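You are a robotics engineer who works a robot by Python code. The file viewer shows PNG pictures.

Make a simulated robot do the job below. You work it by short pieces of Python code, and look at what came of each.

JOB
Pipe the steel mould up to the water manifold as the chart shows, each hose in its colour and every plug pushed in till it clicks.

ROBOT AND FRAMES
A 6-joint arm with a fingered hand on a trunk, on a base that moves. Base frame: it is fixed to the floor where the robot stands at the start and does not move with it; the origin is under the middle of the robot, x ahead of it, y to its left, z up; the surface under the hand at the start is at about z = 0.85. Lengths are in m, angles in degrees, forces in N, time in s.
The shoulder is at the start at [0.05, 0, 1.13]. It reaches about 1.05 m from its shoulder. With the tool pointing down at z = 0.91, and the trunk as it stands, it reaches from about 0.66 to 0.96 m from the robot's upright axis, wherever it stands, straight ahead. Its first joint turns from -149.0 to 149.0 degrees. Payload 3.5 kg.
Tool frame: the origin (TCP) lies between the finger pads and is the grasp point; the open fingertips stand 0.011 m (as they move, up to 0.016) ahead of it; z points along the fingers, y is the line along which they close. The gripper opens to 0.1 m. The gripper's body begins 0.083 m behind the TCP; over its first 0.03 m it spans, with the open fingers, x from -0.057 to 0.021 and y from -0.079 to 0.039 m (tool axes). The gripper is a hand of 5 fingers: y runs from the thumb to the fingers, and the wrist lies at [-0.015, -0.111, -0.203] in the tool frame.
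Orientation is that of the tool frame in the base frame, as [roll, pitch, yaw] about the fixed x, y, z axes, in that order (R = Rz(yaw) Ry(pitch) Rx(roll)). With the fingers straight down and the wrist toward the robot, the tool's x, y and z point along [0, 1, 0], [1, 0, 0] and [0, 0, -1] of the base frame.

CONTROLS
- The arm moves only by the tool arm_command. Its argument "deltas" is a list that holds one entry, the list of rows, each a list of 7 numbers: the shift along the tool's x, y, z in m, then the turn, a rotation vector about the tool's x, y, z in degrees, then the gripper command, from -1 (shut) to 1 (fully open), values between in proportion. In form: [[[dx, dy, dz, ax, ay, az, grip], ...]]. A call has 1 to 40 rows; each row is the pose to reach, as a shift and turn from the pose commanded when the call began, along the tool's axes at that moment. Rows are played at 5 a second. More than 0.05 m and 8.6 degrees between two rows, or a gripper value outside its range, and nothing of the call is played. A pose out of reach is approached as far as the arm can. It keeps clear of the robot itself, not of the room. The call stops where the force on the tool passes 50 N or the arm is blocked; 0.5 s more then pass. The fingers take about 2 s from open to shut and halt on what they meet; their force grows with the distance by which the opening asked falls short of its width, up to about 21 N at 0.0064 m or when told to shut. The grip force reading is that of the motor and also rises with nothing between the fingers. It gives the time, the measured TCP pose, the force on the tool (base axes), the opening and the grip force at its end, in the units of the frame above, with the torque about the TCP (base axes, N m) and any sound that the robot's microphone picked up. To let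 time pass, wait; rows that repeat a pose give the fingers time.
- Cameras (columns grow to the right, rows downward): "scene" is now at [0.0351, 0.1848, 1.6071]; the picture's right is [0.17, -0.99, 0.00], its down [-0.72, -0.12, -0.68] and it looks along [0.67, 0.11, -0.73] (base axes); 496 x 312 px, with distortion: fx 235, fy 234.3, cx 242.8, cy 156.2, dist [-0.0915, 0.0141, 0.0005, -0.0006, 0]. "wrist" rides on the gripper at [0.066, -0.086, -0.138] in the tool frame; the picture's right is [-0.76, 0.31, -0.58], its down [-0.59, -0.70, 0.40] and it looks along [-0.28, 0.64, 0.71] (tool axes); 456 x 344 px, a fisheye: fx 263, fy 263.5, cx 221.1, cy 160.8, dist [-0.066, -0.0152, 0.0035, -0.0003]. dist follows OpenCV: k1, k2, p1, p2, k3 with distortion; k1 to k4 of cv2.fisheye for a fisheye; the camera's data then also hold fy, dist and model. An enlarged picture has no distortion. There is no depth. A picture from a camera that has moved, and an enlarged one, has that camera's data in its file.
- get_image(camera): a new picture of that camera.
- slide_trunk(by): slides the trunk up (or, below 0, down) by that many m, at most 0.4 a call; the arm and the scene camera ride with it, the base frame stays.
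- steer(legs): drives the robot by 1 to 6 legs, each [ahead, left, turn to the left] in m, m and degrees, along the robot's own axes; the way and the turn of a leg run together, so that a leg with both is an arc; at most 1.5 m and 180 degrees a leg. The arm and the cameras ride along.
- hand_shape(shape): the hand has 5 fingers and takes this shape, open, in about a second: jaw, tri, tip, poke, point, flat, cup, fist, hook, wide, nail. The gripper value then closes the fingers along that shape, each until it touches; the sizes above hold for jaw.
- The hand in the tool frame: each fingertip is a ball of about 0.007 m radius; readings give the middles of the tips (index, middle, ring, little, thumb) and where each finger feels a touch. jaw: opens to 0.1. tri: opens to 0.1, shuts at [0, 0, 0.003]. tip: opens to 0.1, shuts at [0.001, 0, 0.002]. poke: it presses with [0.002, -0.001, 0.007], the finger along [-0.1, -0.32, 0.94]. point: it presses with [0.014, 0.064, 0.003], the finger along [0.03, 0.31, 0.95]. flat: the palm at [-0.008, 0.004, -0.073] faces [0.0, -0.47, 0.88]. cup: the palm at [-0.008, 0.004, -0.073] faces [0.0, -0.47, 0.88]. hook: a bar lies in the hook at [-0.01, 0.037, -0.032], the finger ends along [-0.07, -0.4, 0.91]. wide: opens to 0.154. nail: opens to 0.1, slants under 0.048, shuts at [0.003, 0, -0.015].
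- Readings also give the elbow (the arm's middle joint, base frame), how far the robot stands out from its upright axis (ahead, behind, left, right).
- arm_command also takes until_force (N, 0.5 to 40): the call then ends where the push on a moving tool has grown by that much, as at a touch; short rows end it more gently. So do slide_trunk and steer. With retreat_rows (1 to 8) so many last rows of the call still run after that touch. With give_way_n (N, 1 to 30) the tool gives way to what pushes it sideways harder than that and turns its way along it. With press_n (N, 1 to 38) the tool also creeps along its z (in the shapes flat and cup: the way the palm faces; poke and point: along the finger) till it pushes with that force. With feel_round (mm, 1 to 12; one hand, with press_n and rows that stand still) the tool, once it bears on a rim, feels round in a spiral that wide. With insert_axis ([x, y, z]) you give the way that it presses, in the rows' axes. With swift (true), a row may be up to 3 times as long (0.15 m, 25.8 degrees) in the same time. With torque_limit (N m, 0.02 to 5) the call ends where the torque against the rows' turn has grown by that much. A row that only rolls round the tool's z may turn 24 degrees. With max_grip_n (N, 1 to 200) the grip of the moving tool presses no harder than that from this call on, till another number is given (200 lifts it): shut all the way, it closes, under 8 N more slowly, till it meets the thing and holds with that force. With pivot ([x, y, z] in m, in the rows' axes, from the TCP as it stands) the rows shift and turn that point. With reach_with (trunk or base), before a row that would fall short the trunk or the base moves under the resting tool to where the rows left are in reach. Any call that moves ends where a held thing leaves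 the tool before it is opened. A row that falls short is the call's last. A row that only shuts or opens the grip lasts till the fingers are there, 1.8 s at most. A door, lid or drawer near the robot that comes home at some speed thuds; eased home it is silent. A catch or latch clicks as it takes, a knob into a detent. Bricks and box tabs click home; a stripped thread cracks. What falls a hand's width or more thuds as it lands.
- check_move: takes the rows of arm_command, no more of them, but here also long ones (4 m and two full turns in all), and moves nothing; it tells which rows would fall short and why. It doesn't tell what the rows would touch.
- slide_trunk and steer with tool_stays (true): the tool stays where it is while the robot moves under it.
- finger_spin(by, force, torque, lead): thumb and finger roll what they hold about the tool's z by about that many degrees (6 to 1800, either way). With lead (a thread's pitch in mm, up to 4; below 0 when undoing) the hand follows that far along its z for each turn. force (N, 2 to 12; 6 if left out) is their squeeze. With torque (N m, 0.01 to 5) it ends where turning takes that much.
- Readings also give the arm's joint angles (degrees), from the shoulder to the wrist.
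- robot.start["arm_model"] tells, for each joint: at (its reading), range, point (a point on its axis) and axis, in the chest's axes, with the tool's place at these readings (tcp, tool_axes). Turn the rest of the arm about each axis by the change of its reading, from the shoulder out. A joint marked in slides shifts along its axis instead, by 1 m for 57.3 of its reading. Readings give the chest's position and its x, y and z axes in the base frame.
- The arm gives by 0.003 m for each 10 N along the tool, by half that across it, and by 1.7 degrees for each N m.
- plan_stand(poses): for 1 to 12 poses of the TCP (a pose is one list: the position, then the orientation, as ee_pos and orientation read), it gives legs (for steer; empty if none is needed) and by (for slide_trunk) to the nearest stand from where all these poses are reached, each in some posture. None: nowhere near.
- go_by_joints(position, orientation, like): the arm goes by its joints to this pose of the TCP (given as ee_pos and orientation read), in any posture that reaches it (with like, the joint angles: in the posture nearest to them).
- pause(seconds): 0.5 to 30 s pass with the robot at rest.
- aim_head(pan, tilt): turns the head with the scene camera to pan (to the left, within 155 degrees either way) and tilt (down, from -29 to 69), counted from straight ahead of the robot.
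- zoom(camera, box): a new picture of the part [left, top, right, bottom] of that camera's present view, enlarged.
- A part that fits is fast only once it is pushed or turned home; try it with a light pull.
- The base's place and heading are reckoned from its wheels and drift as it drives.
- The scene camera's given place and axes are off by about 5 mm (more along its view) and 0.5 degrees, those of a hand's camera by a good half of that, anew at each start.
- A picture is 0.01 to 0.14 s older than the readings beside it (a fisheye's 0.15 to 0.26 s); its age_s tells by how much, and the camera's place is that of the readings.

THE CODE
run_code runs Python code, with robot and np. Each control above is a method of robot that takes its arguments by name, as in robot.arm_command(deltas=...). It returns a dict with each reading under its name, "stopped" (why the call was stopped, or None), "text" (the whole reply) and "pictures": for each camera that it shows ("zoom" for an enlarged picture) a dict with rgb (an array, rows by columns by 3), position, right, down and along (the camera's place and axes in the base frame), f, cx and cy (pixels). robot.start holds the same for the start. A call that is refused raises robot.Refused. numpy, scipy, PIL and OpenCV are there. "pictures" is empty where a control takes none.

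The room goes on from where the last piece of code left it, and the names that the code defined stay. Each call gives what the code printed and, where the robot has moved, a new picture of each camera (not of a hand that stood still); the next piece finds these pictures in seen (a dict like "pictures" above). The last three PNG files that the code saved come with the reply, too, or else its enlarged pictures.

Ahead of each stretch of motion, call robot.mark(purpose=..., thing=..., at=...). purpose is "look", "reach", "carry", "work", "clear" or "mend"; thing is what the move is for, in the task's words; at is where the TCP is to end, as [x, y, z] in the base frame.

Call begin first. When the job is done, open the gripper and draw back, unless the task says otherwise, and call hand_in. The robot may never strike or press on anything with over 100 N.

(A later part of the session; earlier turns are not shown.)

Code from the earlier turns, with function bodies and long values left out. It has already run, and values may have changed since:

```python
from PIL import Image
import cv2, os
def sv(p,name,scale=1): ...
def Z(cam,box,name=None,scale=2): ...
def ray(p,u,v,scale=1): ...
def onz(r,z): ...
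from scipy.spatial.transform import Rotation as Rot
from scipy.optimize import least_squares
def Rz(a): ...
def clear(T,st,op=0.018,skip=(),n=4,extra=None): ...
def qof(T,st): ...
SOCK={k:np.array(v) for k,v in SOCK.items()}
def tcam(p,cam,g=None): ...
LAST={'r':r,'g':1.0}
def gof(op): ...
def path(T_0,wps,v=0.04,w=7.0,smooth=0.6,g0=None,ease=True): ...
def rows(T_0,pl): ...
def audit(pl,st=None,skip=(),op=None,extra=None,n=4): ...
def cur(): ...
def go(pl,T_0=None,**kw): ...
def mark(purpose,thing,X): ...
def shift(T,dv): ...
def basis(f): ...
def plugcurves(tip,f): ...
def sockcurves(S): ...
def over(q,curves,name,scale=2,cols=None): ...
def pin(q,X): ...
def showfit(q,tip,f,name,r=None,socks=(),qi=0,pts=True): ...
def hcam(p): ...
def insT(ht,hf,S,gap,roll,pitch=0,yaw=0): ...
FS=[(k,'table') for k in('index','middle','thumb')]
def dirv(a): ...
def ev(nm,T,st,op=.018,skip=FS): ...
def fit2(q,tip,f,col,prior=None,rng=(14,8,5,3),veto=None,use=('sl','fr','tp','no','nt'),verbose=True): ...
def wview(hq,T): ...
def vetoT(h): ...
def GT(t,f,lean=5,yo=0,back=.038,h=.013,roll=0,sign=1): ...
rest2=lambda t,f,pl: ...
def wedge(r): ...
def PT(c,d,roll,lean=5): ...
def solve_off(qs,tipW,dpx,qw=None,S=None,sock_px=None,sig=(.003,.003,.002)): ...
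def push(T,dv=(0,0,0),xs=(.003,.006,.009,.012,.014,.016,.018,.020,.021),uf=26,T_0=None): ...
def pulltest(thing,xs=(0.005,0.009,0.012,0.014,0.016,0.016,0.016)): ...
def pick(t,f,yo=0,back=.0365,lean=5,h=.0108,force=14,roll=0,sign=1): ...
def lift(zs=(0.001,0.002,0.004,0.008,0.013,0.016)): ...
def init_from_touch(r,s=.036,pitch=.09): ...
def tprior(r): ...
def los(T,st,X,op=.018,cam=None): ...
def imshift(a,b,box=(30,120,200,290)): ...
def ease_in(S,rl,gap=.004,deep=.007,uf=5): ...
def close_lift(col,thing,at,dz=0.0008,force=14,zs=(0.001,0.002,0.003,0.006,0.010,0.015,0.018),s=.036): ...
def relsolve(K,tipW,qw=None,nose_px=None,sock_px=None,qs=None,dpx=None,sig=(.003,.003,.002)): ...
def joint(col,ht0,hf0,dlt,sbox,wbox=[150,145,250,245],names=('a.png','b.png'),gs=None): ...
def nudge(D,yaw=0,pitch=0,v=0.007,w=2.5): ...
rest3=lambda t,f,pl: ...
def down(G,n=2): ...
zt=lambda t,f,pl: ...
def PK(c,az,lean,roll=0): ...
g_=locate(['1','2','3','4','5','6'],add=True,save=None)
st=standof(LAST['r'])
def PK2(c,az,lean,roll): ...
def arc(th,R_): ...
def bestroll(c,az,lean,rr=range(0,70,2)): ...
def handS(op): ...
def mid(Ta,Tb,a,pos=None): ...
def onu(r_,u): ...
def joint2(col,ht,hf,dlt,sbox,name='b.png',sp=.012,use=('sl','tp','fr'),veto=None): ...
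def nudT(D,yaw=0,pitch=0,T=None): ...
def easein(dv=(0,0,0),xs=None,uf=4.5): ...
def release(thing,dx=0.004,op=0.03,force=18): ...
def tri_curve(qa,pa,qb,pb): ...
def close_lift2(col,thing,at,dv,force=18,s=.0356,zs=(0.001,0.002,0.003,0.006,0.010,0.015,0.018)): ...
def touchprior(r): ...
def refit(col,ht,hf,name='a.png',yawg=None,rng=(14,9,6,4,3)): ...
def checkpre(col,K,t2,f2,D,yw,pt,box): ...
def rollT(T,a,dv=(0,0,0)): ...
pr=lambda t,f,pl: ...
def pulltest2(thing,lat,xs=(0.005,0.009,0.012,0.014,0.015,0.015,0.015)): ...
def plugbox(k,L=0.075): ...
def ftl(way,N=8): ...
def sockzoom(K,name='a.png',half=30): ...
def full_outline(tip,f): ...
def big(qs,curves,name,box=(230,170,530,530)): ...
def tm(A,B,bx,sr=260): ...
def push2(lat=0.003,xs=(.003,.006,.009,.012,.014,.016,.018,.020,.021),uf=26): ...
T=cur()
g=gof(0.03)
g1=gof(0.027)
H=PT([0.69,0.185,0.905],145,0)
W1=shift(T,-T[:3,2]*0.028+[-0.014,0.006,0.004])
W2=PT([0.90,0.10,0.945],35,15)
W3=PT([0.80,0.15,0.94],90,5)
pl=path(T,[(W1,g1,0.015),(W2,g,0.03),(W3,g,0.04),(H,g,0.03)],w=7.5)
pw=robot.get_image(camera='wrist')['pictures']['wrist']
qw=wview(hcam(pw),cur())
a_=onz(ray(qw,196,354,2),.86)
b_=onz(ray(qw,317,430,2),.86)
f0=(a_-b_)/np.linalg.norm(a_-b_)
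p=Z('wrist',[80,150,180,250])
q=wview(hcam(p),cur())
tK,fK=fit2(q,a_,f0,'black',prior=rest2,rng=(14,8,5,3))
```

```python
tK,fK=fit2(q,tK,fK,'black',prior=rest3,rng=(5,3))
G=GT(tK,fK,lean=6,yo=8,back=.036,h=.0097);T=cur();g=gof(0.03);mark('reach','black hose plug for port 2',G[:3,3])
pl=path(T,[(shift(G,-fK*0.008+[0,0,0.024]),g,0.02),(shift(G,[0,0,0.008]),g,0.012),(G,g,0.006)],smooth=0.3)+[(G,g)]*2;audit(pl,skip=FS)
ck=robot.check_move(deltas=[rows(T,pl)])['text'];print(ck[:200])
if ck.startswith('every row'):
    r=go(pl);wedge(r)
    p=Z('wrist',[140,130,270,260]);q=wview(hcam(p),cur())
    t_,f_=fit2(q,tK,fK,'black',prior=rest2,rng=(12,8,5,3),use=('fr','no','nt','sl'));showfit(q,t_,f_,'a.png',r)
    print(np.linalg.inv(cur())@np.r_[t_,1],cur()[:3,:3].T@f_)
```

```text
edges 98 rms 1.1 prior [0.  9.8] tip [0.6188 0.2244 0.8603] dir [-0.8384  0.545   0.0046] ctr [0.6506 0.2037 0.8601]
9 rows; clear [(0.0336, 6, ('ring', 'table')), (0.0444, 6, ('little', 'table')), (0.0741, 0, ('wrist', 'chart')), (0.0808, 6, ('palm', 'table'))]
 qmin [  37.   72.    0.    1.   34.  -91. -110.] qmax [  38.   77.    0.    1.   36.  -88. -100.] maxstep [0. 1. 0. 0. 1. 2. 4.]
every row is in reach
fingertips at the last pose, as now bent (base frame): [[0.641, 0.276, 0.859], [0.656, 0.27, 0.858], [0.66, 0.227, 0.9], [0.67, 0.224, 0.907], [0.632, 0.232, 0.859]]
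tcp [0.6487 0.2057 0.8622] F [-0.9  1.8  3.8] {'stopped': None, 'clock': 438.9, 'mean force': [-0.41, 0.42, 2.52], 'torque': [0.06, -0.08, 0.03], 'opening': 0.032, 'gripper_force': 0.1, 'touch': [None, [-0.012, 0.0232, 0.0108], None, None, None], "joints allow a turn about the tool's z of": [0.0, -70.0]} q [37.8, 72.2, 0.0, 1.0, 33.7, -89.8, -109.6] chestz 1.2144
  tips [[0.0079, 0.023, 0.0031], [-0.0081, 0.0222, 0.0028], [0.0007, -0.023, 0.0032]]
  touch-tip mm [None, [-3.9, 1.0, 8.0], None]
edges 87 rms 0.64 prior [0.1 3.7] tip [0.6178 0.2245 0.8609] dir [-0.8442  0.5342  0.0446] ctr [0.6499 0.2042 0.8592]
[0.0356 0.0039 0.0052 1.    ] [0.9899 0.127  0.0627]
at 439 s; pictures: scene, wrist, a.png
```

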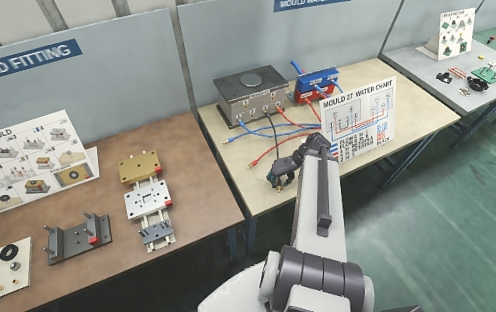

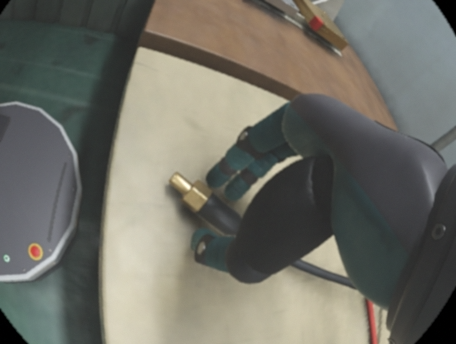

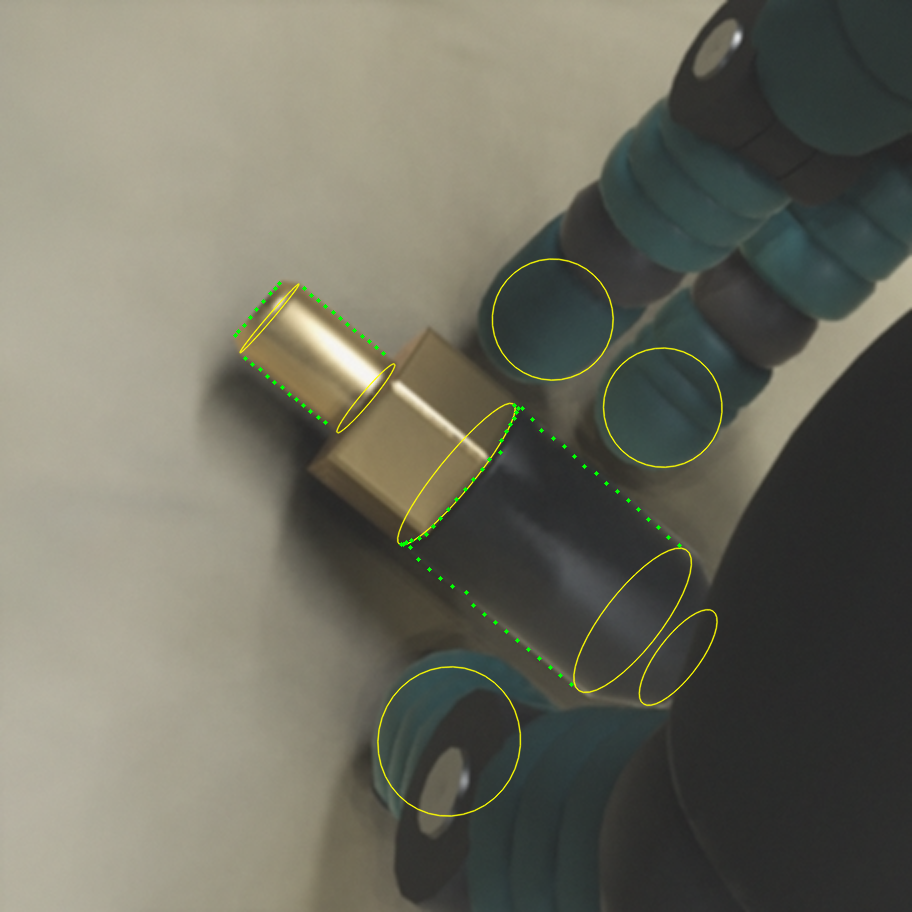

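```python
r,ht,hf,h=close_lift2('black','black hose plug for port 2',SOCK['2']-[0.06,0,0],[0,0,0.0003],s=.0356)
```

```text
tcp [0.649  0.2061 0.863 ] F [0.4 1.7 4.4] {'stopped': None, 'clock': 441.0, 'mean force': [0.25, 0.57, 3.52], 'torque': [0.03, -0.06, 0.03], 'opening': 0.0131, 'gripper_force': 17.7, 'touch': [[0.0091, 0.0093, 0.0031], [-0.0102, 0.0091, 0.0054], None, None, [-0.0014, -0.009, 0.0018]], "joints allow a turn about the tool's z of": [0.0, -70.0]} q [37.7, 72.2, 0.0, 1.0, 33.8, -89.8, -109.5] chestz 1.2144
  tips [[0.0094, 0.0137, 0.0037], [-0.0085, 0.0123, 0.0037], [0.0, -0.0137, 0.0025]]
  touch-tip mm [[-0.3, -4.4, -0.6], [-1.7, -3.2, 1.7], [-1.4, 4.7, -0.7]]
tcp [0.6496 0.2057 0.8788] F [-0.6  0.7 -0.2] {'stopped': None, 'clock': 442.7, 'torque': [-0.03, 0.01, -0.03], 'opening': 0.0127, 'gripper_force': 17.8, 'touch': [[0.008, 0.0091, 0.0033], [-0.0087, 0.0074, 0.0046], None, None, [-0.0005, -0.0096, 0.0025]], "joints allow a turn about the tool's z of": [0.0, -60.0]} q [37.5, 74.1, 0.0, 0.7, 33.7, -91.2, -108.3] chestz 1.2143
  tips [[0.0094, 0.0137, 0.0037], [-0.0085, 0.0123, 0.0037], [0.0003, -0.0151, 0.0017]]
  touch-tip mm [[-1.4, -4.6, -0.4], [-0.2, -4.9, 0.9], [-0.8, 5.5, 0.8]]
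edges 72 rms 0.83 prior [1.] tip [0.0356 0.0022 0.0051] dir [0.994  0.086  0.0679] ctr [-0.0021 -0.0011  0.0025]
at 443 s; pictures: scene, wrist, a.png
```

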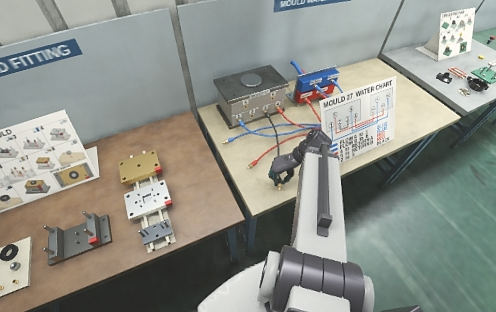

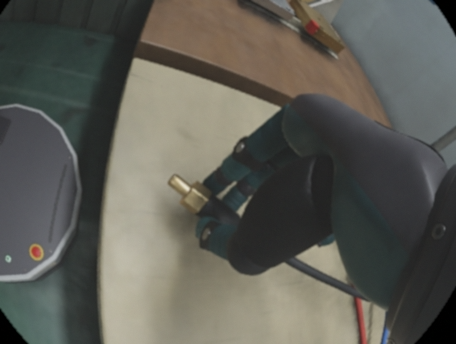

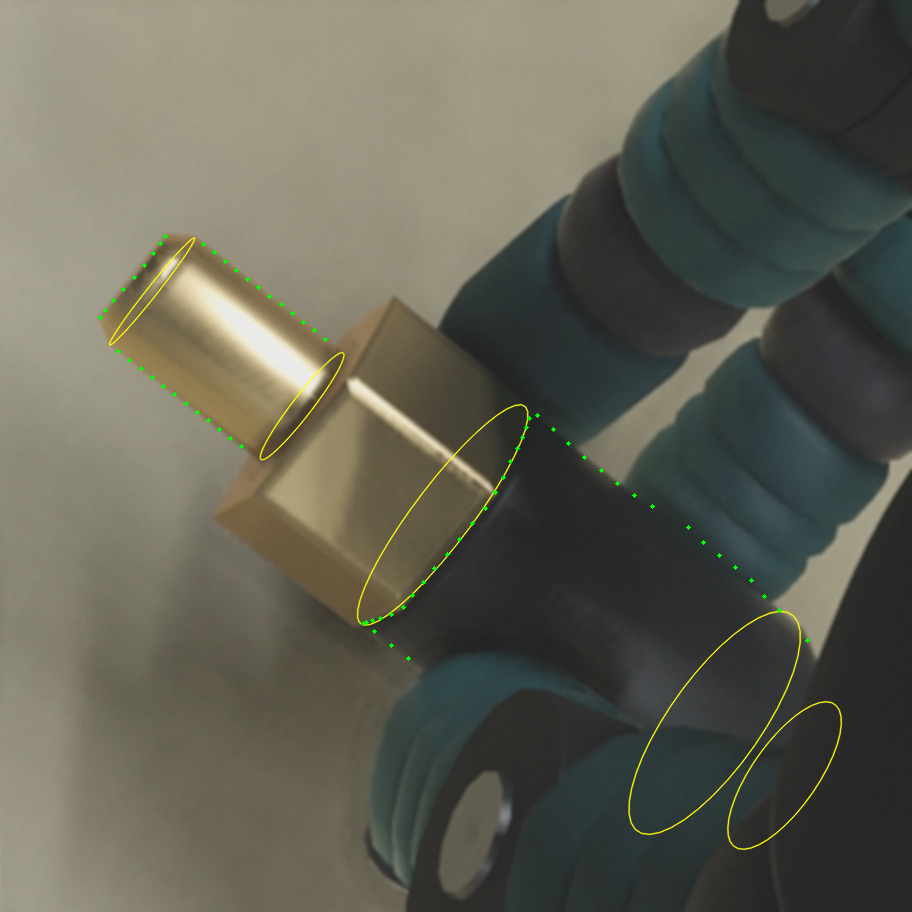

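```python
from scipy.optimize import minimize
Lh=0.342;Nn=24;ds=Lh/Nn;P0=np.array([0.978,0.074])
def elas(end,ang=None,x0=None):
    th0=np.radians(180)
    def pts(th): return P0+np.cumsum(np.c_[np.cos(th),np.sin(th)],0)*ds
    def en(th):
        e=2*(th[0]-th0)**2+np.sum(np.diff(th)**2)
        if ang is not None: e+=2*(np.radians(ang)-th[-1])**2
        return e
    x0=np.linspace(th0,th0-1.0,Nn) if x0 is None else x0
    s=minimize(en,x0,constraints={'type':'eq','fun':lambda th:(pts(th)[-1]-end)*10},method='SLSQP',options={'maxiter':300});th=s.x
    k_end=0 if ang is None else 2*(np.radians(ang)-th[-1])/ds
    return th,pts(th),k_end
x0=None
for end in [(0.667,0.197),(0.70,0.235),(0.75,0.26),(0.80,0.26),(0.85,0.235),(0.89,0.20),(0.92,0.165),(0.937,0.144)]:
    th,pp,k=elas(np.array(end),None,x0);x0=th;print(end,'nat ang',np.degrees(th[-1]).round(0),'minu',pp[:,0].min().round(3),'minv',pp[:,1].min().round(3),'maxv',pp[:,1].max().round(3),'kmax',(np.abs(np.diff(th)).max()/ds).round(1))
for end in [(0.937,0.144),(0.978,0.144)]:
    th,pp,k=elas(np.array(end),0,x0);print(end,'k_end',round(k,1),'minu',pp[:,0].min().round(3),'minv',pp[:,1].min().round(3),'maxv',pp[:,1].max().round(3),'kmax',(np.abs(np.diff(th)).max()/ds).round(1))
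```

```text
(0.667, 0.197) nat ang 143.0 minu 0.667 minv 0.074 maxv 0.197 kmax 2.6
(0.7, 0.235) nat ang 122.0 minu 0.7 minv 0.074 maxv 0.235 kmax 4.5
(0.75, 0.26) nat ang 96.0 minu 0.75 minv 0.074 maxv 0.26 kmax 7.3
(0.8, 0.26) nat ang 71.0 minu 0.781 minv 0.071 maxv 0.26 kmax 10.3
(0.85, 0.235) nat ang 43.0 minu 0.793 minv 0.064 maxv 0.235 kmax 14.1
(0.89, 0.2) nat ang 18.0 minu 0.801 minv 0.058 maxv 0.2 kmax 17.6
(0.92, 0.165) nat ang -6.0 minu 0.808 minv 0.057 maxv 0.168 kmax 20.5
(0.937, 0.144) nat ang -22.0 minu 0.816 minv 0.06 maxv 0.161 kmax 22.1
(0.937, 0.144) k_end 5.4 minu 0.815 minv 0.048 maxv 0.146 kmax 23.2
(0.978, 0.144) k_end 9.9 minu 0.833 minv 0.061 maxv 0.157 kmax 23.8
at 443 s; pictures: none, as the robot has not moved
```

```python
def byrear(rear,ang,roll,z):
    f=dirv(ang);T_=insT(ht,hf,[0,0,0],0,roll,yaw=ang);return shift(T_,np.array([rear[0],rear[1],z])+f*.055)
T=cur();E=insT(ht,hf,SOCK['2'],0.028,29)
wp=[((0.676,0.198),146,8,0.897),((0.712,0.218),124,20,0.912),((0.76,0.238),98,25,0.918),((0.81,0.24),70,28,0.92),((0.855,0.222),44,29,0.92),((0.893,0.19),20,29,0.92),((0.924,0.157),4,29,0.912)]
Ws=[byrear(*a) for a in wp]
pl=path(T,[(W,-1.0,0.016) for W in Ws]+[(E,-1.0,0.009)],w=6.5);audit(pl,skip=FS,n=6)
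print(robot.check_move(deltas=[rows(T,pl)])['text'][:200])
```

```text
30 rows; clear [(0.0014, 29, ('middle', 'p3')), (0.0067, 29, ('index', 'p3')), (0.0192, 22, ('index', 'p1')), (0.0223, 24, ('thumb', 'p1')), (0.0248, 29, ('ring', 'p3')), (0.0321, 29, ('cam', 'mould'))]
 qmin [  15.   75.    0.   -1.   -5.  -90. -107.] qmax [ 37.  84.   0.  12.  33. -74.  67.] maxstep [3. 2. 0. 1. 3. 3. 9.]
would fall short: row 2, 3, 4, 5, 6, 7 (row 2: joint 3 at its end (1 is at the shoulder); short by 0.005 m and 2.0 degrees; another posture of the arm reaches the last pose; with reach_with the robot
at 443 s; pictures: scene, wrist
```

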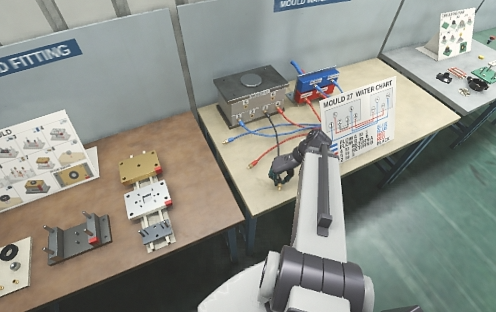

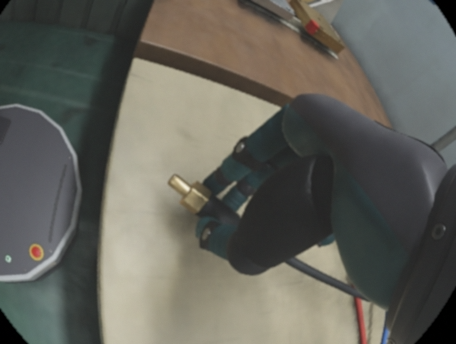

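```python
wp=[((0.69,0.19),146,0,0.897),((0.73,0.205),126,3,0.91),((0.775,0.222),98,12,0.918),((0.82,0.228),69,22,0.92),((0.86,0.215),43,27,0.92),((0.895,0.187),20,27,0.92),((0.924,0.158),4,27,0.912)]
E=insT(ht,np.array([0.997,0.04,0.068]),SOCK['2']+[0,0.002,0],0.028,27)
Ws=[byrear(*a) for a in wp]
pl=path(T,[(W,-1.0,0.016) for W in Ws]+[(E,-1.0,0.009)],w=6.5);audit(pl,skip=FS,n=6)
ck=robot.check_move(deltas=[rows(T,pl)])['text'];print(ck[:200])
if ck.startswith('every row'):
    r=go(pl,max_grip_n=21);wedge(r)
    ps=Z('scene',[220,90,340,180],'c.png')
    ht,hf=refit('black',ht,hf)
    p=Z('wrist',[80,110,220,250]);q=wview(hcam(p),cur());T=cur();tw=T[:3,:3]@ht+T[:3,3];fw=T[:3,:3]@hf;print(tw,fw,q['position'])
    over(q,plugcurves(tw,fw)+sockcurves(SOCK['2']),'b.png')
```

```text
30 rows; clear [(0.0063, 29, ('middle', 'p3')), (0.0109, 29, ('index', 'p3')), (0.0196, 22, ('index', 'p1')), (0.0223, 24, ('thumb', 'p1')), (0.0301, 29, ('cam', 'mould')), (0.0303, 29, ('ring', 'p3'))]
 qmin [  16.   74.    0.   -0.   -8.  -91. -108.] qmax [ 37.  84.   0.  12.  36. -65.  71.] maxstep [2. 1. 0. 1. 4. 4. 9.]
would fall short: row 6, 7, 8, 9 (row 6: joint 3 at its end (1 is at the shoulder); short by 0.007 m and 3.0 degrees; another posture of the arm reaches the last pose; with reach_with the robot looks
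at 443 s; pictures: scene, wrist
```

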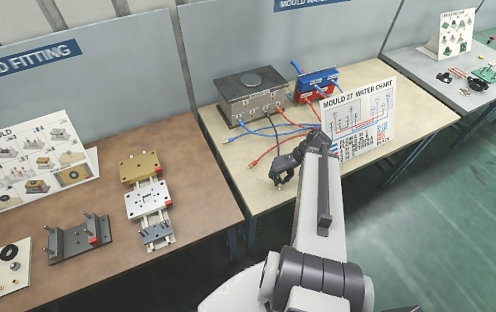

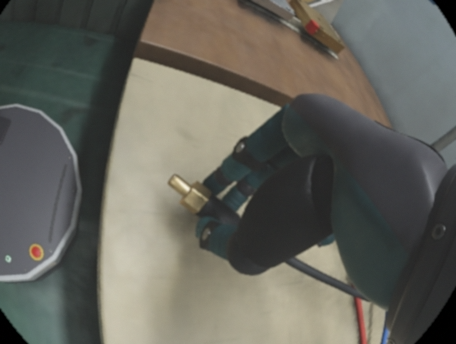

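```python
wp=[((0.692,0.188),147,0,0.888),((0.738,0.20),130,6,0.896),((0.785,0.217),102,16,0.906),((0.828,0.222),71,24,0.918),((0.864,0.21),43,27,0.92),((0.897,0.185),20,27,0.92),((0.924,0.158),4,27,0.912)]
Ws=[byrear(*a) for a in wp]
pl=path(T,[(W,-1.0,0.016) for W in Ws]+[(E,-1.0,0.009)],w=6.5);audit(pl,skip=FS,n=6);print([round(qof(a[0],st)[3],1) for a in pl[:14]])
ck=robot.check_move(deltas=[rows(T,pl)])['text'];print(ck[:200])
if ck.startswith('every row'):
    r=go(pl,max_grip_n=21);wedge(r)
    ps=Z('scene',[220,90,340,180],'c.png')
    ht,hf=refit('black',ht,hf)
    p=Z('wrist',[80,110,220,250]);q=wview(hcam(p),cur());T=cur();tw=T[:3,:3]@ht+T[:3,3];fw=T[:3,:3]@hf;print(tw,fw,q['position'])
    over(q,plugcurves(tw,fw)+sockcurves(SOCK['2']),'b.png')
```

```text
30 rows; clear [(0.0063, 29, ('middle', 'p3')), (0.0109, 29, ('index', 'p3')), (0.0194, 22, ('index', 'p1')), (0.0226, 24, ('thumb', 'p1')), (0.0301, 29, ('cam', 'mould')), (0.0303, 29, ('ring', 'p3'))]
 qmin [  16.   74.    0.    1.   -8.  -91. -108.] qmax [ 37.  84.   0.  12.  35. -68.  71.] maxstep [2. 1. 0. 1. 3. 3. 9.]
[np.float64(0.8), np.float64(0.9), np.float64(1.1), np.float64(1.0), np.float64(1.0), np.float64(1.0), np.float64(1.1), np.float64(1.2), np.float64(1.4), np.float64(1.7), np.float64(2.2), np.float64(2.7), np.float64(3.2), np.float64(3.8)]
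every row is in reach
fingertips at the last pose, as now bent (base frame): [[0.96, 0.199, 0.891], [0.942, 0.2, 0.89], [0.922, 0.199, 0.955], [0.913, 0.193, 0.961], [0.948, 0.223, 0.905]]
tcp [0.955  0.1445 0.9006] F [-0.8  0.  -0.9] {'stopped': None, 'clock': 449.2, 'torque': [-0.02, 0.04, -0.07], 'opening': 0.0121, 'gripper_force': 21.1, 'touch': [[0.0084, 0.0073, 0.0031], [-0.007, 0.0069, 0.0023], None, None, [-0.0025, -0.0104, 0.0028]], "joints allow a turn about the tool's z of": [60.0, -130.0]} q [17.6, 82.9, 0.0, 12.2, -8.0, -75.2, 70.3] chestz 1.214
  tips [[0.008, 0.012, 0.0031], [-0.0082, 0.0099, 0.0025], [-0.0007, -0.0144, 0.0023]]
  touch-tip mm [[0.4, -4.7, 0.0], [1.2, -3.0, -0.2], [-1.8, 4.0, 0.5]]
edges 65 rms 1.09 prior [-1.2  0.5] tip [0.0352 0.0003 0.0024] dir [0.9977 0.0675 0.007 ] ctr [-0.0027 -0.0022  0.0021]
[0.9903 0.1456 0.901 ] [ 0.998  -0.0487  0.0397] [1.0065 0.1586 1.0609]
at 449 s; pictures: scene, wrist, c.png, a.png, b.png
```

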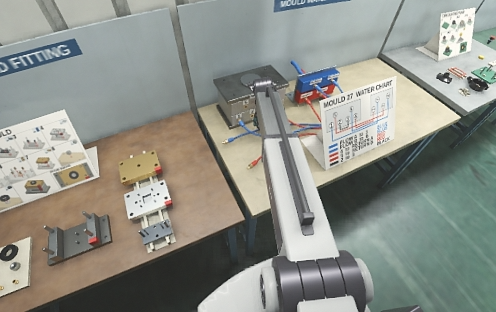

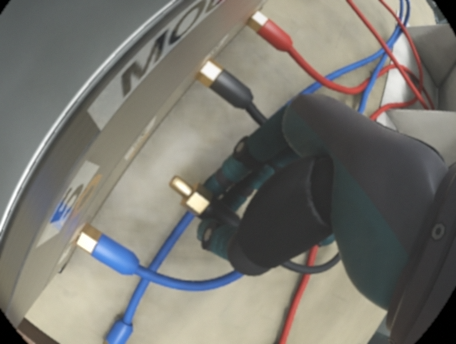

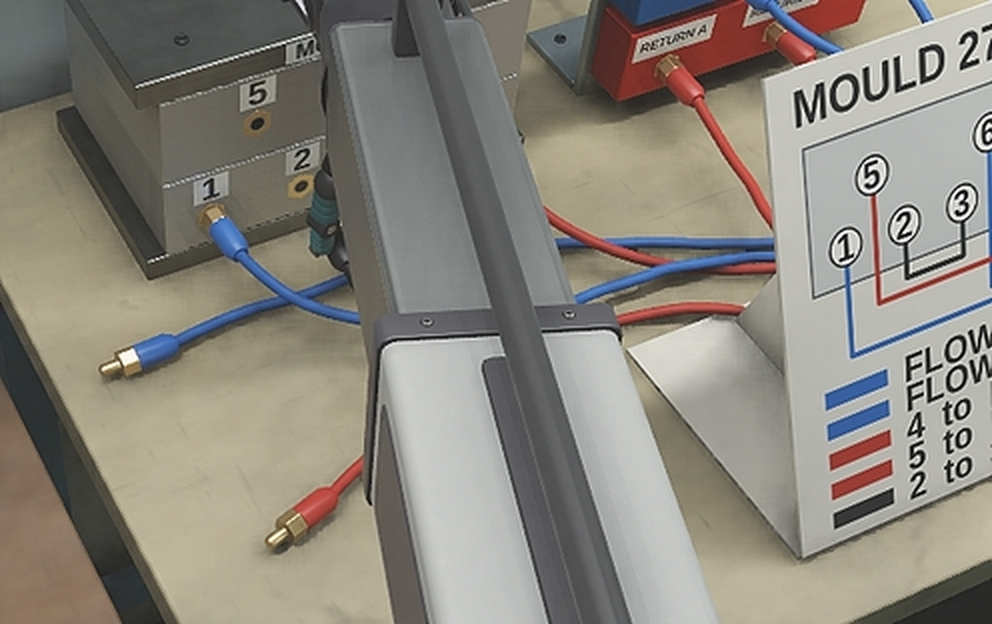

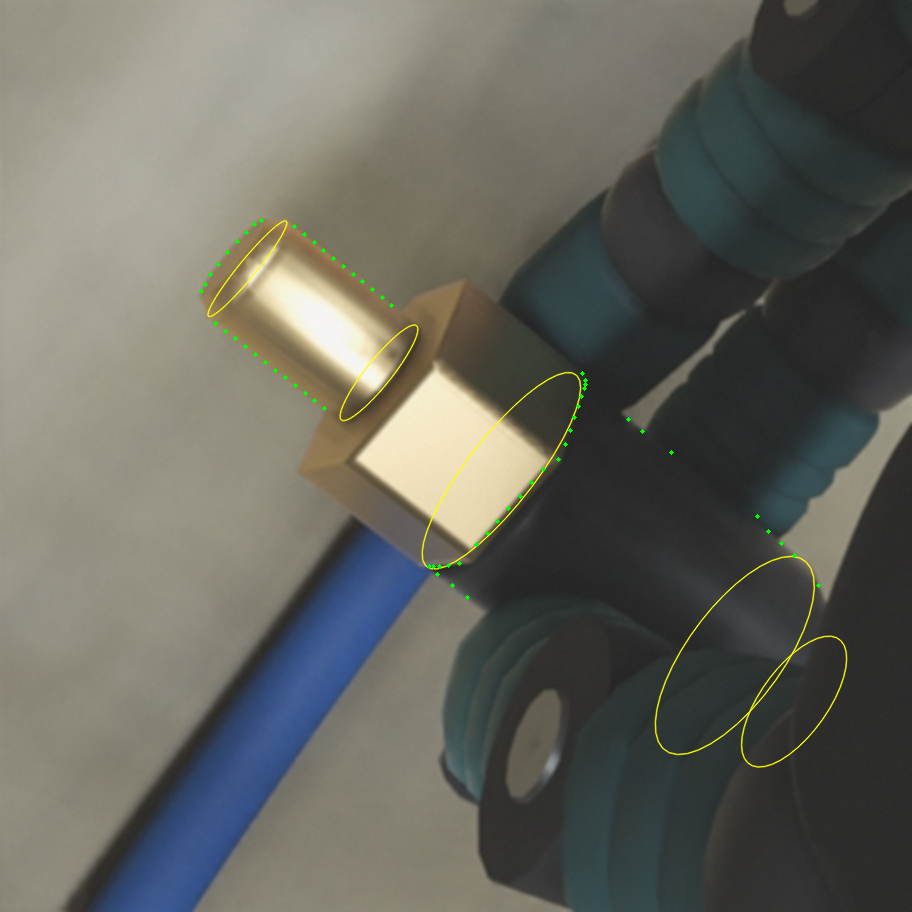

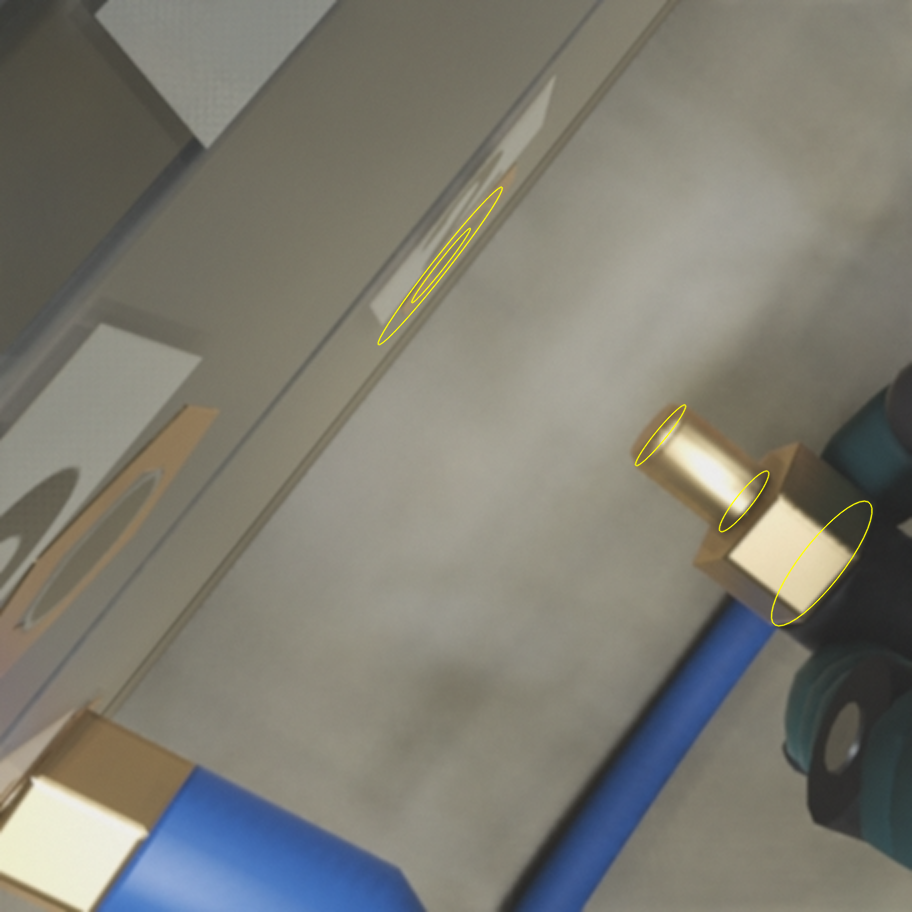

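```python
p,q=sockzoom('2')
ps=Z('scene',[250,110,270,126]);qs=tcam(ps,'s',g_);over(qs,plugcurves(tw+[0.0,0.002,-0.002],fw)+sockcurves(SOCK['2']),'b.png');sv(ps,'c.png',2)
```

```text
model px [[488.725  466.5613]]
at 449 s; pictures: a.png, b.png, c.png
```

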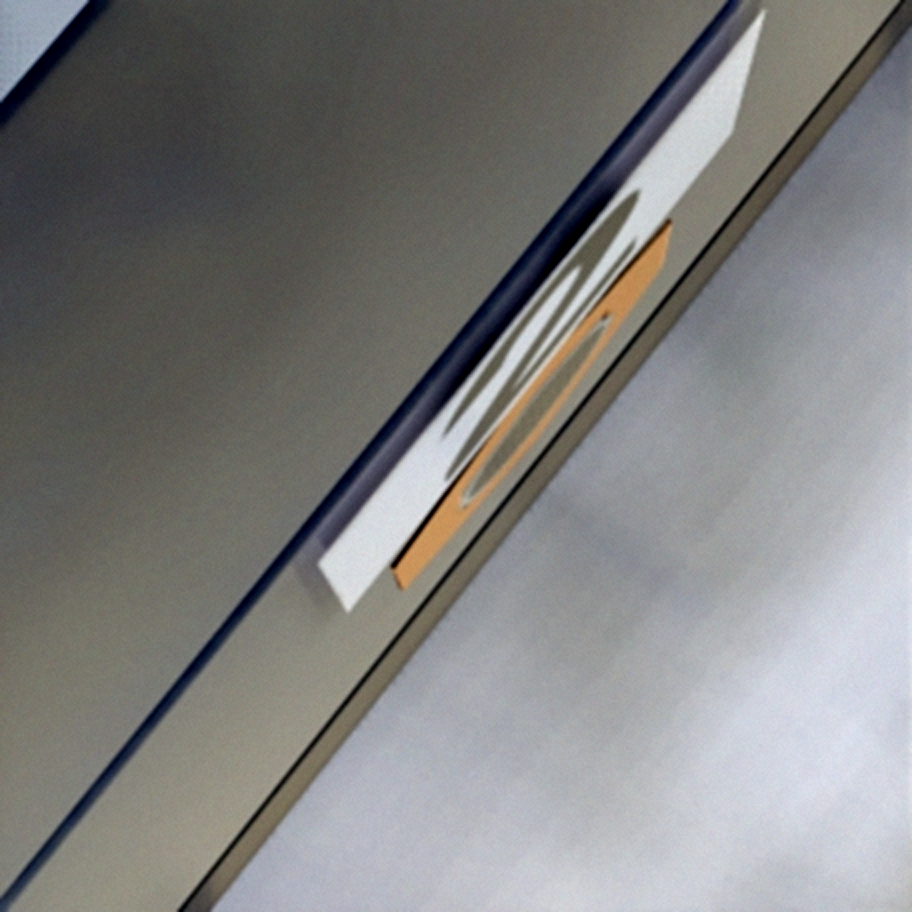

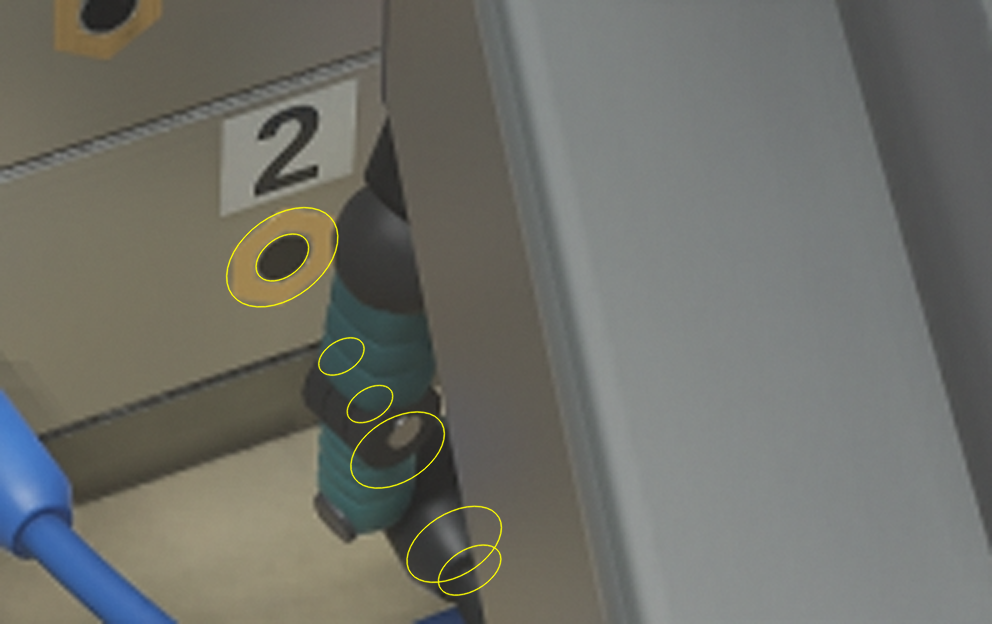

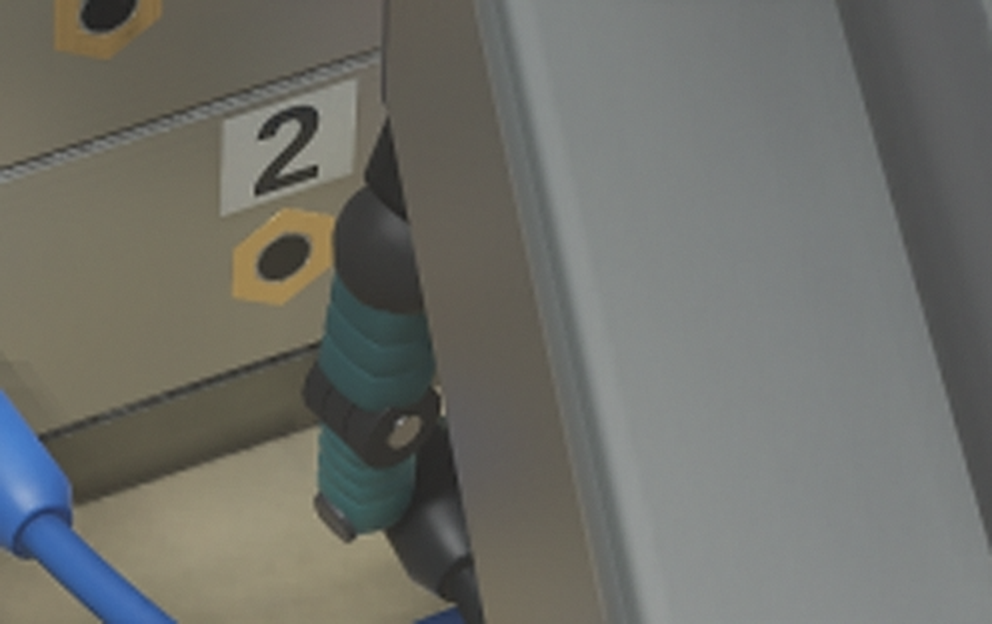

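```python
Sx=onz(ray(q,535.5,409.5,2),SOCK['2'][2]);dlt=SOCK['2']-Sx;print(dlt)
y,pr=touchprior(LAST['r']);R_=[]
for bx in ([150,150,250,250],[160,160,230,230],[155,160,245,250]):
    p=Z('wrist',bx);h=hcam(p);t_,f_=fit2(h,ht,hf,'black',veto=vetoT(h),prior=pr,rng=(6,4,3),use=('sl','no','nt','tp'));R_.append(np.r_[t_,f_])
    t_,f_=fit2(h,ht,hf,'black',veto=vetoT(h),prior=pr,rng=(6,4,3));R_.append(np.r_[t_,f_])
showfit(h,t_,f_,'c.png')
vt=[(300,350),(380,100),(380,0),(992,0),(992,624),(480,624),(468,555),(440,490),(385,535),(340,545),(312,500)]
t2,f2,qs=joint2('black',ht,hf,dlt,[250,110,270,126],use=('sl','tp'),veto=vt,sp=.01)
big(qs,full_outline(t2,f2)+sockcurves(SOCK['2']),'a.png',box=(220,290,520,620))
```

```text
[0.     0.0034 0.    ]
edges 47 rms 0.6 prior [-0.9  0.7] tip [ 0.0353 -0.0004  0.0013] dir [ 0.9985  0.0446 -0.0306] ctr [-0.0026 -0.0021  0.0025]
edges 66 rms 1.14 prior [-1.2  0.5] tip [0.0352 0.0004 0.0025] dir [0.9976 0.0683 0.0068] ctr [-0.0027 -0.0022  0.0022]
edges 40 rms 0.49 prior [-0.4  0.9] tip [ 0.0355 -0.0014 -0.0004] dir [ 0.9965  0.0102 -0.0824] ctr [-0.0024 -0.0018  0.0028]
edges 63 rms 1.41 prior [-2.2  0. ] tip [0.0353 0.0002 0.0023] dir [0.9973 0.0723 0.0148] ctr [-0.0026 -0.0025  0.0017]
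edges 46 rms 0.6 prior [-1.5  0.4] tip [ 0.0354 -0.0007  0.0009] dir [ 0.9986  0.0416 -0.033 ] ctr [-0.0026 -0.0022  0.0021]
edges 67 rms 1.15 prior [-1.9  0.2] tip [0.0353 0.0002 0.0022] dir [0.9976 0.0692 0.0071] ctr [-0.0027 -0.0025  0.0019]
edges 13 rms 0.37 prior [ 2.4 -0.1 -0.  -0.1] tip [0.9894 0.1478 0.8985] dir [ 0.998  -0.0485  0.041 ] ctr [0.9515 0.1497 0.8969]
wrist [0.9903 0.149  0.901 ] [ 0.998  -0.0487  0.0397] joint [0.9894 0.1478 0.8985] [ 0.998  -0.0485  0.041 ]
at 449 s; pictures: c.png, b.png, a.png
```

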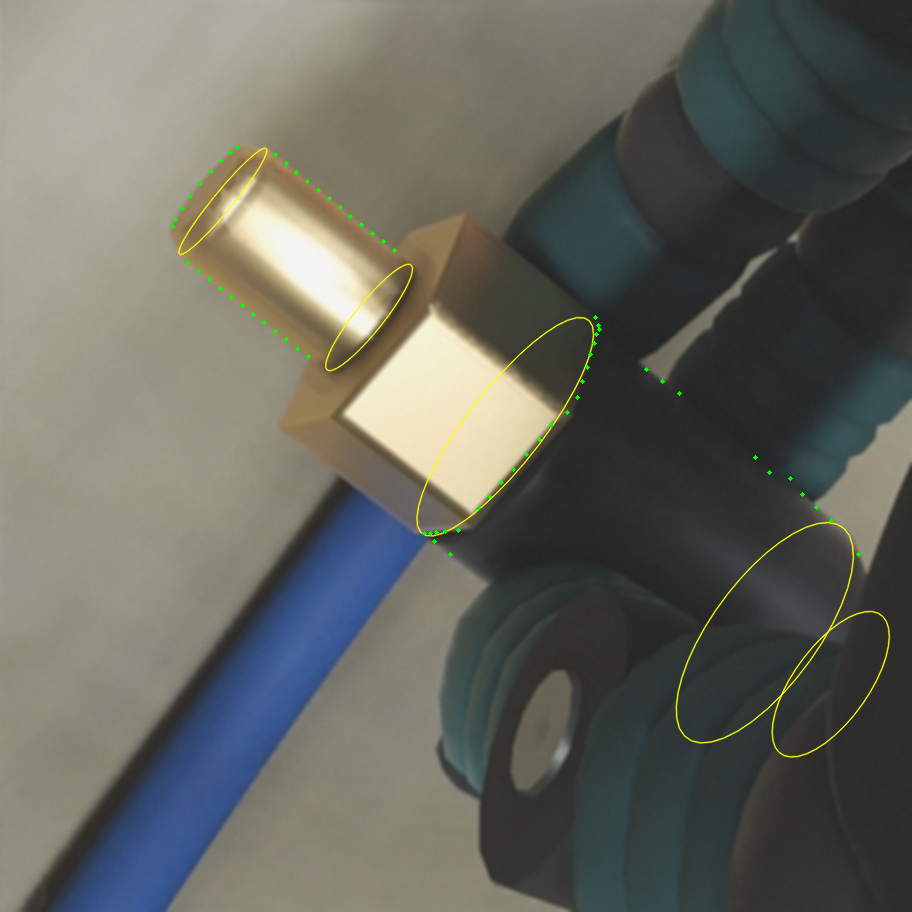

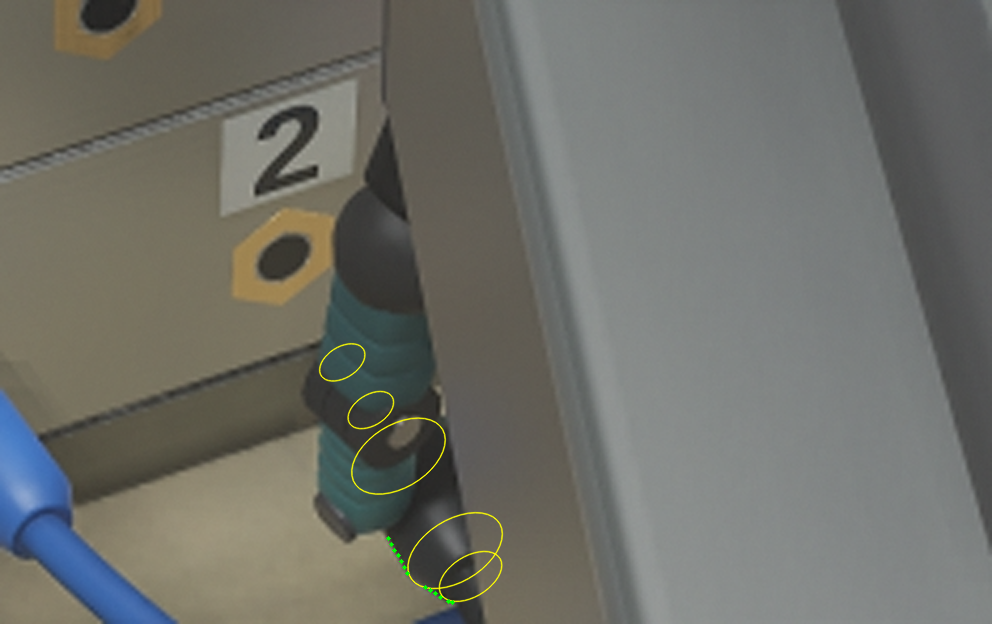

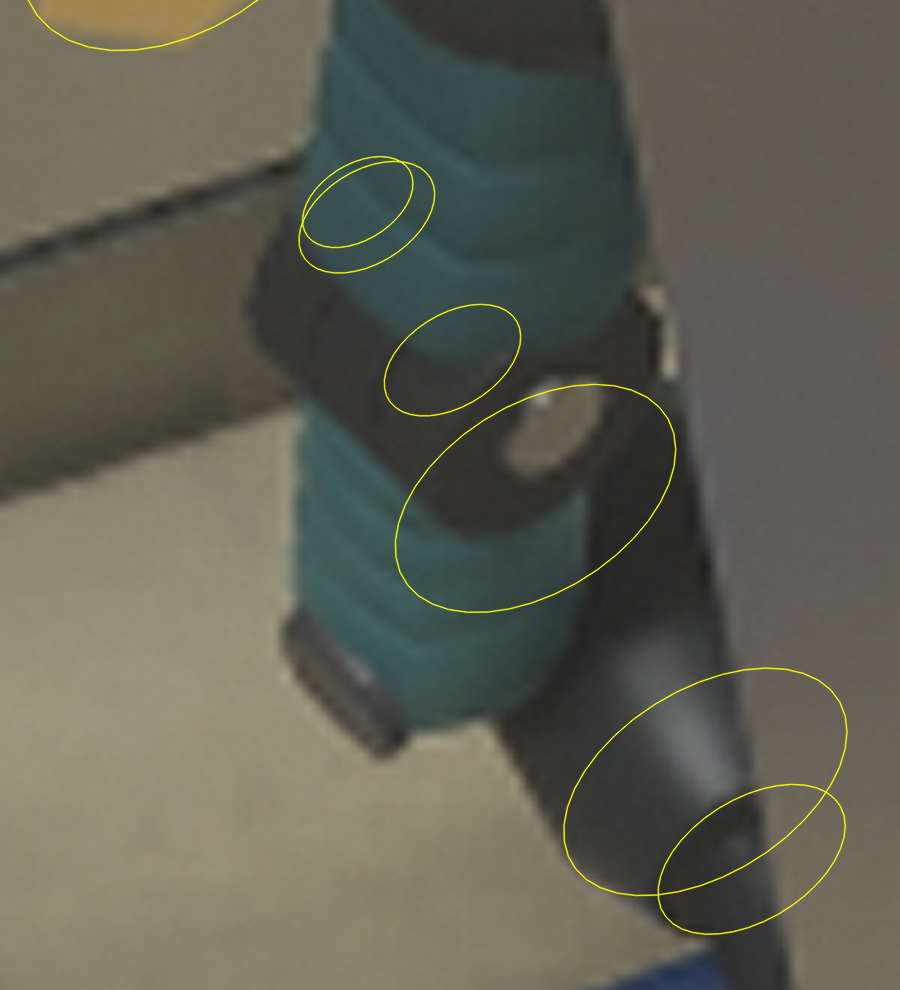

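```python
def hexfit(h,F,Rr,t0,f0,Rh=None,pr=None,s0=.0135,s1=.0252):
    ff,a,b=basis(f0);best=None
    def pts(x):
        f=ff+a*x[3]+b*x[4];f/=np.linalg.norm(f);t=t0-ff*.02+x[:3]+f*.02;a2=a-f*(a@f);a2/=np.linalg.norm(a2);b2=np.cross(f,a2);R0=x[6] if Rh is None else Rh
        o=[]
        for s in(s0,s1):
            for k in range(4): an=x[5]+sgn*k*np.pi/3;o.append(t-f*s+R0*(np.cos(an)*a2+np.sin(an)*b2))
        return t,f,np.array(o)
    obs=np.array(F+Rr,float)
    for sgn in(1,-1):
        for ph in np.arange(0,6.28,.8):
            def res(x):
                t,f,X=pts(x);return np.r_[((pin(h,X)*2+.5)-obs).ravel()/2.0,pr(t,f,None),(x[6]-.0098)/.001]
            s=least_squares(res,[0,0,0,0,0,ph,.0098],x_scale=[.001]*3+[.02,.02,.1,.001])
            if best is None or s.cost<best[0]: best=(s.cost,pts(s.x),s.x,s.fun,s.jac)
    C=np.linalg.inv(best[4].T@best[4]);print('cost',round(best[0],1),'tip',best[1][0],'f',best[1][1],'R',best[2][6].round(5),'sd',np.sqrt(np.diag(C))[3:5].round(3),'res',best[3][:16].round(1));return best[1]
hK1=hcam(Z('wrist',[150,150,250,250]))
prK1=lambda t,f,pl:[((t-f*t[0]/f[0])[1]+.0001)/.0004,((t-f*t[0]/f[0])[2]-.0017)/.001]
hexfit(hK1,[(433,268),(406,359),(329,463),(283,470)],[(558,350),(536,447),(457,543),(417,560)],np.array([0.0368,-0.0014,0.0037]),np.array([0.9987,-0.0241,0.0446]),pr=prK1)
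p=Z('wrist',[168,172,216,220]);h=hcam(p);im=cv2.resize(p['rgb'],None,fx=2,fy=2,interpolation=cv2.INTER_CUBIC).astype(float);Image.fromarray(np.clip(255*(im/255)**.7,0,255).astype(np.uint8)).save('a.png')
```

```text
cost 24.1 tip [ 0.0362 -0.0011  0.0042] f [ 0.999  -0.0283  0.0349] R 0.00928 sd [0.009 0.011] res [-0.3  0.7 -1.2 -1.4 -1.9 -0.1  0.1  1.4  1.5  2.2  1.4 -1.8  2.2  2.3 -1.6 -3.4]
at 449 s; pictures: a.png
```

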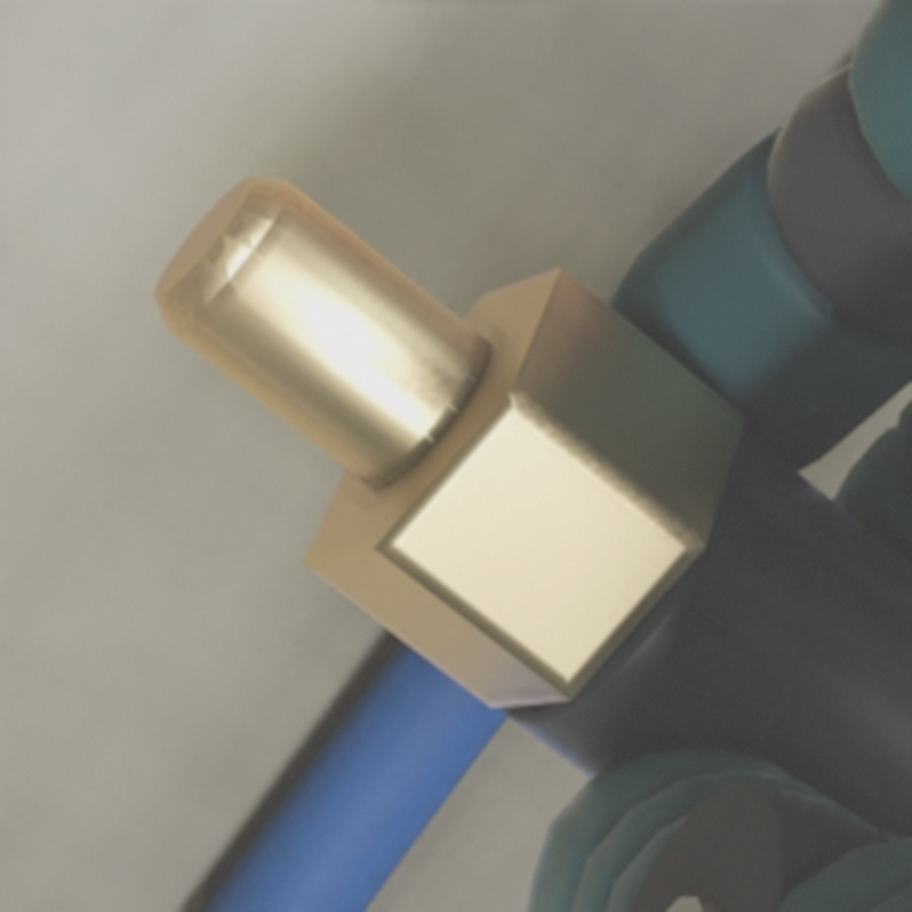

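```python
tH,fH,_=hexfit(h,[(560,267),(512,392),(376,548),(305,560)],[(745,416),(705,546),(569,702),(494,708)],ht,hf,pr=pr)
T=cur();print(T[:3,:3]@tH+T[:3,3]+dlt,T[:3,:3]@fH)
```

```text
cost 6.1 tip [ 0.0349 -0.      0.002 ] f [ 0.9985  0.0546 -0.0066] R 0.00933 sd [0.006 0.007] res [ 1.2  0.3 -0.6  0.4 -0.4  0.  -0.2  1.6  0.5  0.1 -0.4  0.2  1.  -1.8 -0.9 -1. ]
[0.9899 0.1491 0.9015] [ 0.9974 -0.0434  0.0578]
at 449 s; pictures: none, as the robot has not moved
```

```python
ht,hf=tH+[0.0003,0,0],fH;t2=np.array([0.9898,0.1487,0.8995]);f2=np.array([0.9974,-0.044,0.057]);D=SOCK['2']-t2-[0.007,0,0]
for yw,pt in ((2,-1),(2,-2),(2,-3)):
    G=nudT(D,yw,pt);print(yw,pt,G[:3,3],clear(shift(G,[0.0205,0,0]),st,n=6))
```

```text
2 -1 [0.9776 0.1385 0.8969] [(-0.0002, 'middle', 'p3'), (0.0003, 'index', 'mould'), (0.0047, 'palm', 'mould'), (0.0052, 'index', 'p3'), (0.0089, 'thumb', 'mould'), (0.0097, 'fore', 'mould')]
2 -2 [0.9776 0.1385 0.8975] [(-0.0006, 'index', 'mould'), (0.0003, 'middle', 'p3'), (0.0033, 'palm', 'mould'), (0.0055, 'index', 'p3'), (0.007, 'thumb', 'mould'), (0.0075, 'fore', 'mould')]
2 -3 [0.9776 0.1385 0.8981] [(-0.0016, 'index', 'mould'), (0.0007, 'middle', 'p3'), (0.0019, 'palm', 'mould'), (0.005, 'thumb', 'mould'), (0.0052, 'fore', 'mould'), (0.0058, 'index', 'p3')]
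at 449 s; pictures: none, as the robot has not moved
```

```python
yw,pt=0,-1;G=nudT(D,yw,pt);print(clear(shift(G,[0.0205,0.003,0]),st,n=4))
mark('carry','black hose plug for port 2',G[:3,3]);Tb=cur();bx=[250,108,270,124];psb=Z('scene',bx)
r=nudge(D,yw,pt);print('moved',cur()[:3,3]-Tb[:3,3],'wanted',G[:3,3]-Tb[:3,3])
t2e=t2+D;f2e=Rz(yw)@Rot.from_euler('y',-pt,degrees=True).as_matrix()@f2
ps=Z('scene',bx);qs=tcam(ps,'s',g_)
big(qs,full_outline(t2e,f2e)+sockcurves(SOCK['2']),'a.png',box=(210,240,510,600))
psb2=qs
A_=cv2.resize(psb['rgb'],None,fx=4,fy=4,interpolation=cv2.INTER_CUBIC);B_=cv2.resize(ps['rgb'],None,fx=4,fy=4,interpolation=cv2.INTER_CUBIC)
print('ball',tm(A_,B_,(660,480,790,720)),'tip',tm(A_,B_,(620,1040,770,1200)),'sleeve',tm(A_,B_,(770,1150,900,1248)))
for nm,X in (('ball',[0,-0.03,-0.055]),('tip',[0,-0.014,0.003]),('rear',[-0.012,0,0.002])):
    a_=Tb[:3,:3]@X+Tb[:3,3];b_=G[:3,:3]@X+G[:3,3];print(nm,((pin(qs,b_)-pin(qs,a_))*4).round(1))
```

```text
[(0.0023, 'index', 'mould'), (0.0039, 'middle', 'p3'), (0.0067, 'palm', 'mould'), (0.0085, 'index', 'p3')]
tcp [0.9775 0.1414 0.8968] F [-0.5  0.5 -0.7] {'stopped': None, 'clock': 450.8, 'torque': [0.01, 0.05, -0.01], 'opening': 0.0118, 'gripper_force': 20.7, 'touch': [[0.0087, 0.0091, 0.0037], [-0.0068, 0.0068, 0.0027], None, None, [0.0003, -0.0104, 0.0025]], "joints allow a turn about the tool's z of": [50.0, -130.0]} q [17.3, 82.9, 0.0, 13.7, -8.0, -75.7, 70.5] chestz 1.214
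  tips [[0.0081, 0.0134, 0.0041], [-0.0069, 0.0103, 0.0039], [0.001, -0.015, 0.0021]]
  touch-tip mm [[0.6, -4.3, -0.4], [0.1, -3.5, -1.2], [-0.7, 4.6, 0.4]]
moved [ 0.0225 -0.0031 -0.0038] wanted [ 0.0225 -0.0048 -0.0037]
ball ((-83, -174), 0.6) tip ((-82, -179), 0.68) sleeve ((-88, -174), 0.96)
ball [[ -82.8 -161.4]]
tip [[ -71.  -154.7]]
rear [[ -73.1 -156.7]]
at 451 s; pictures: scene, wrist, a.png
```

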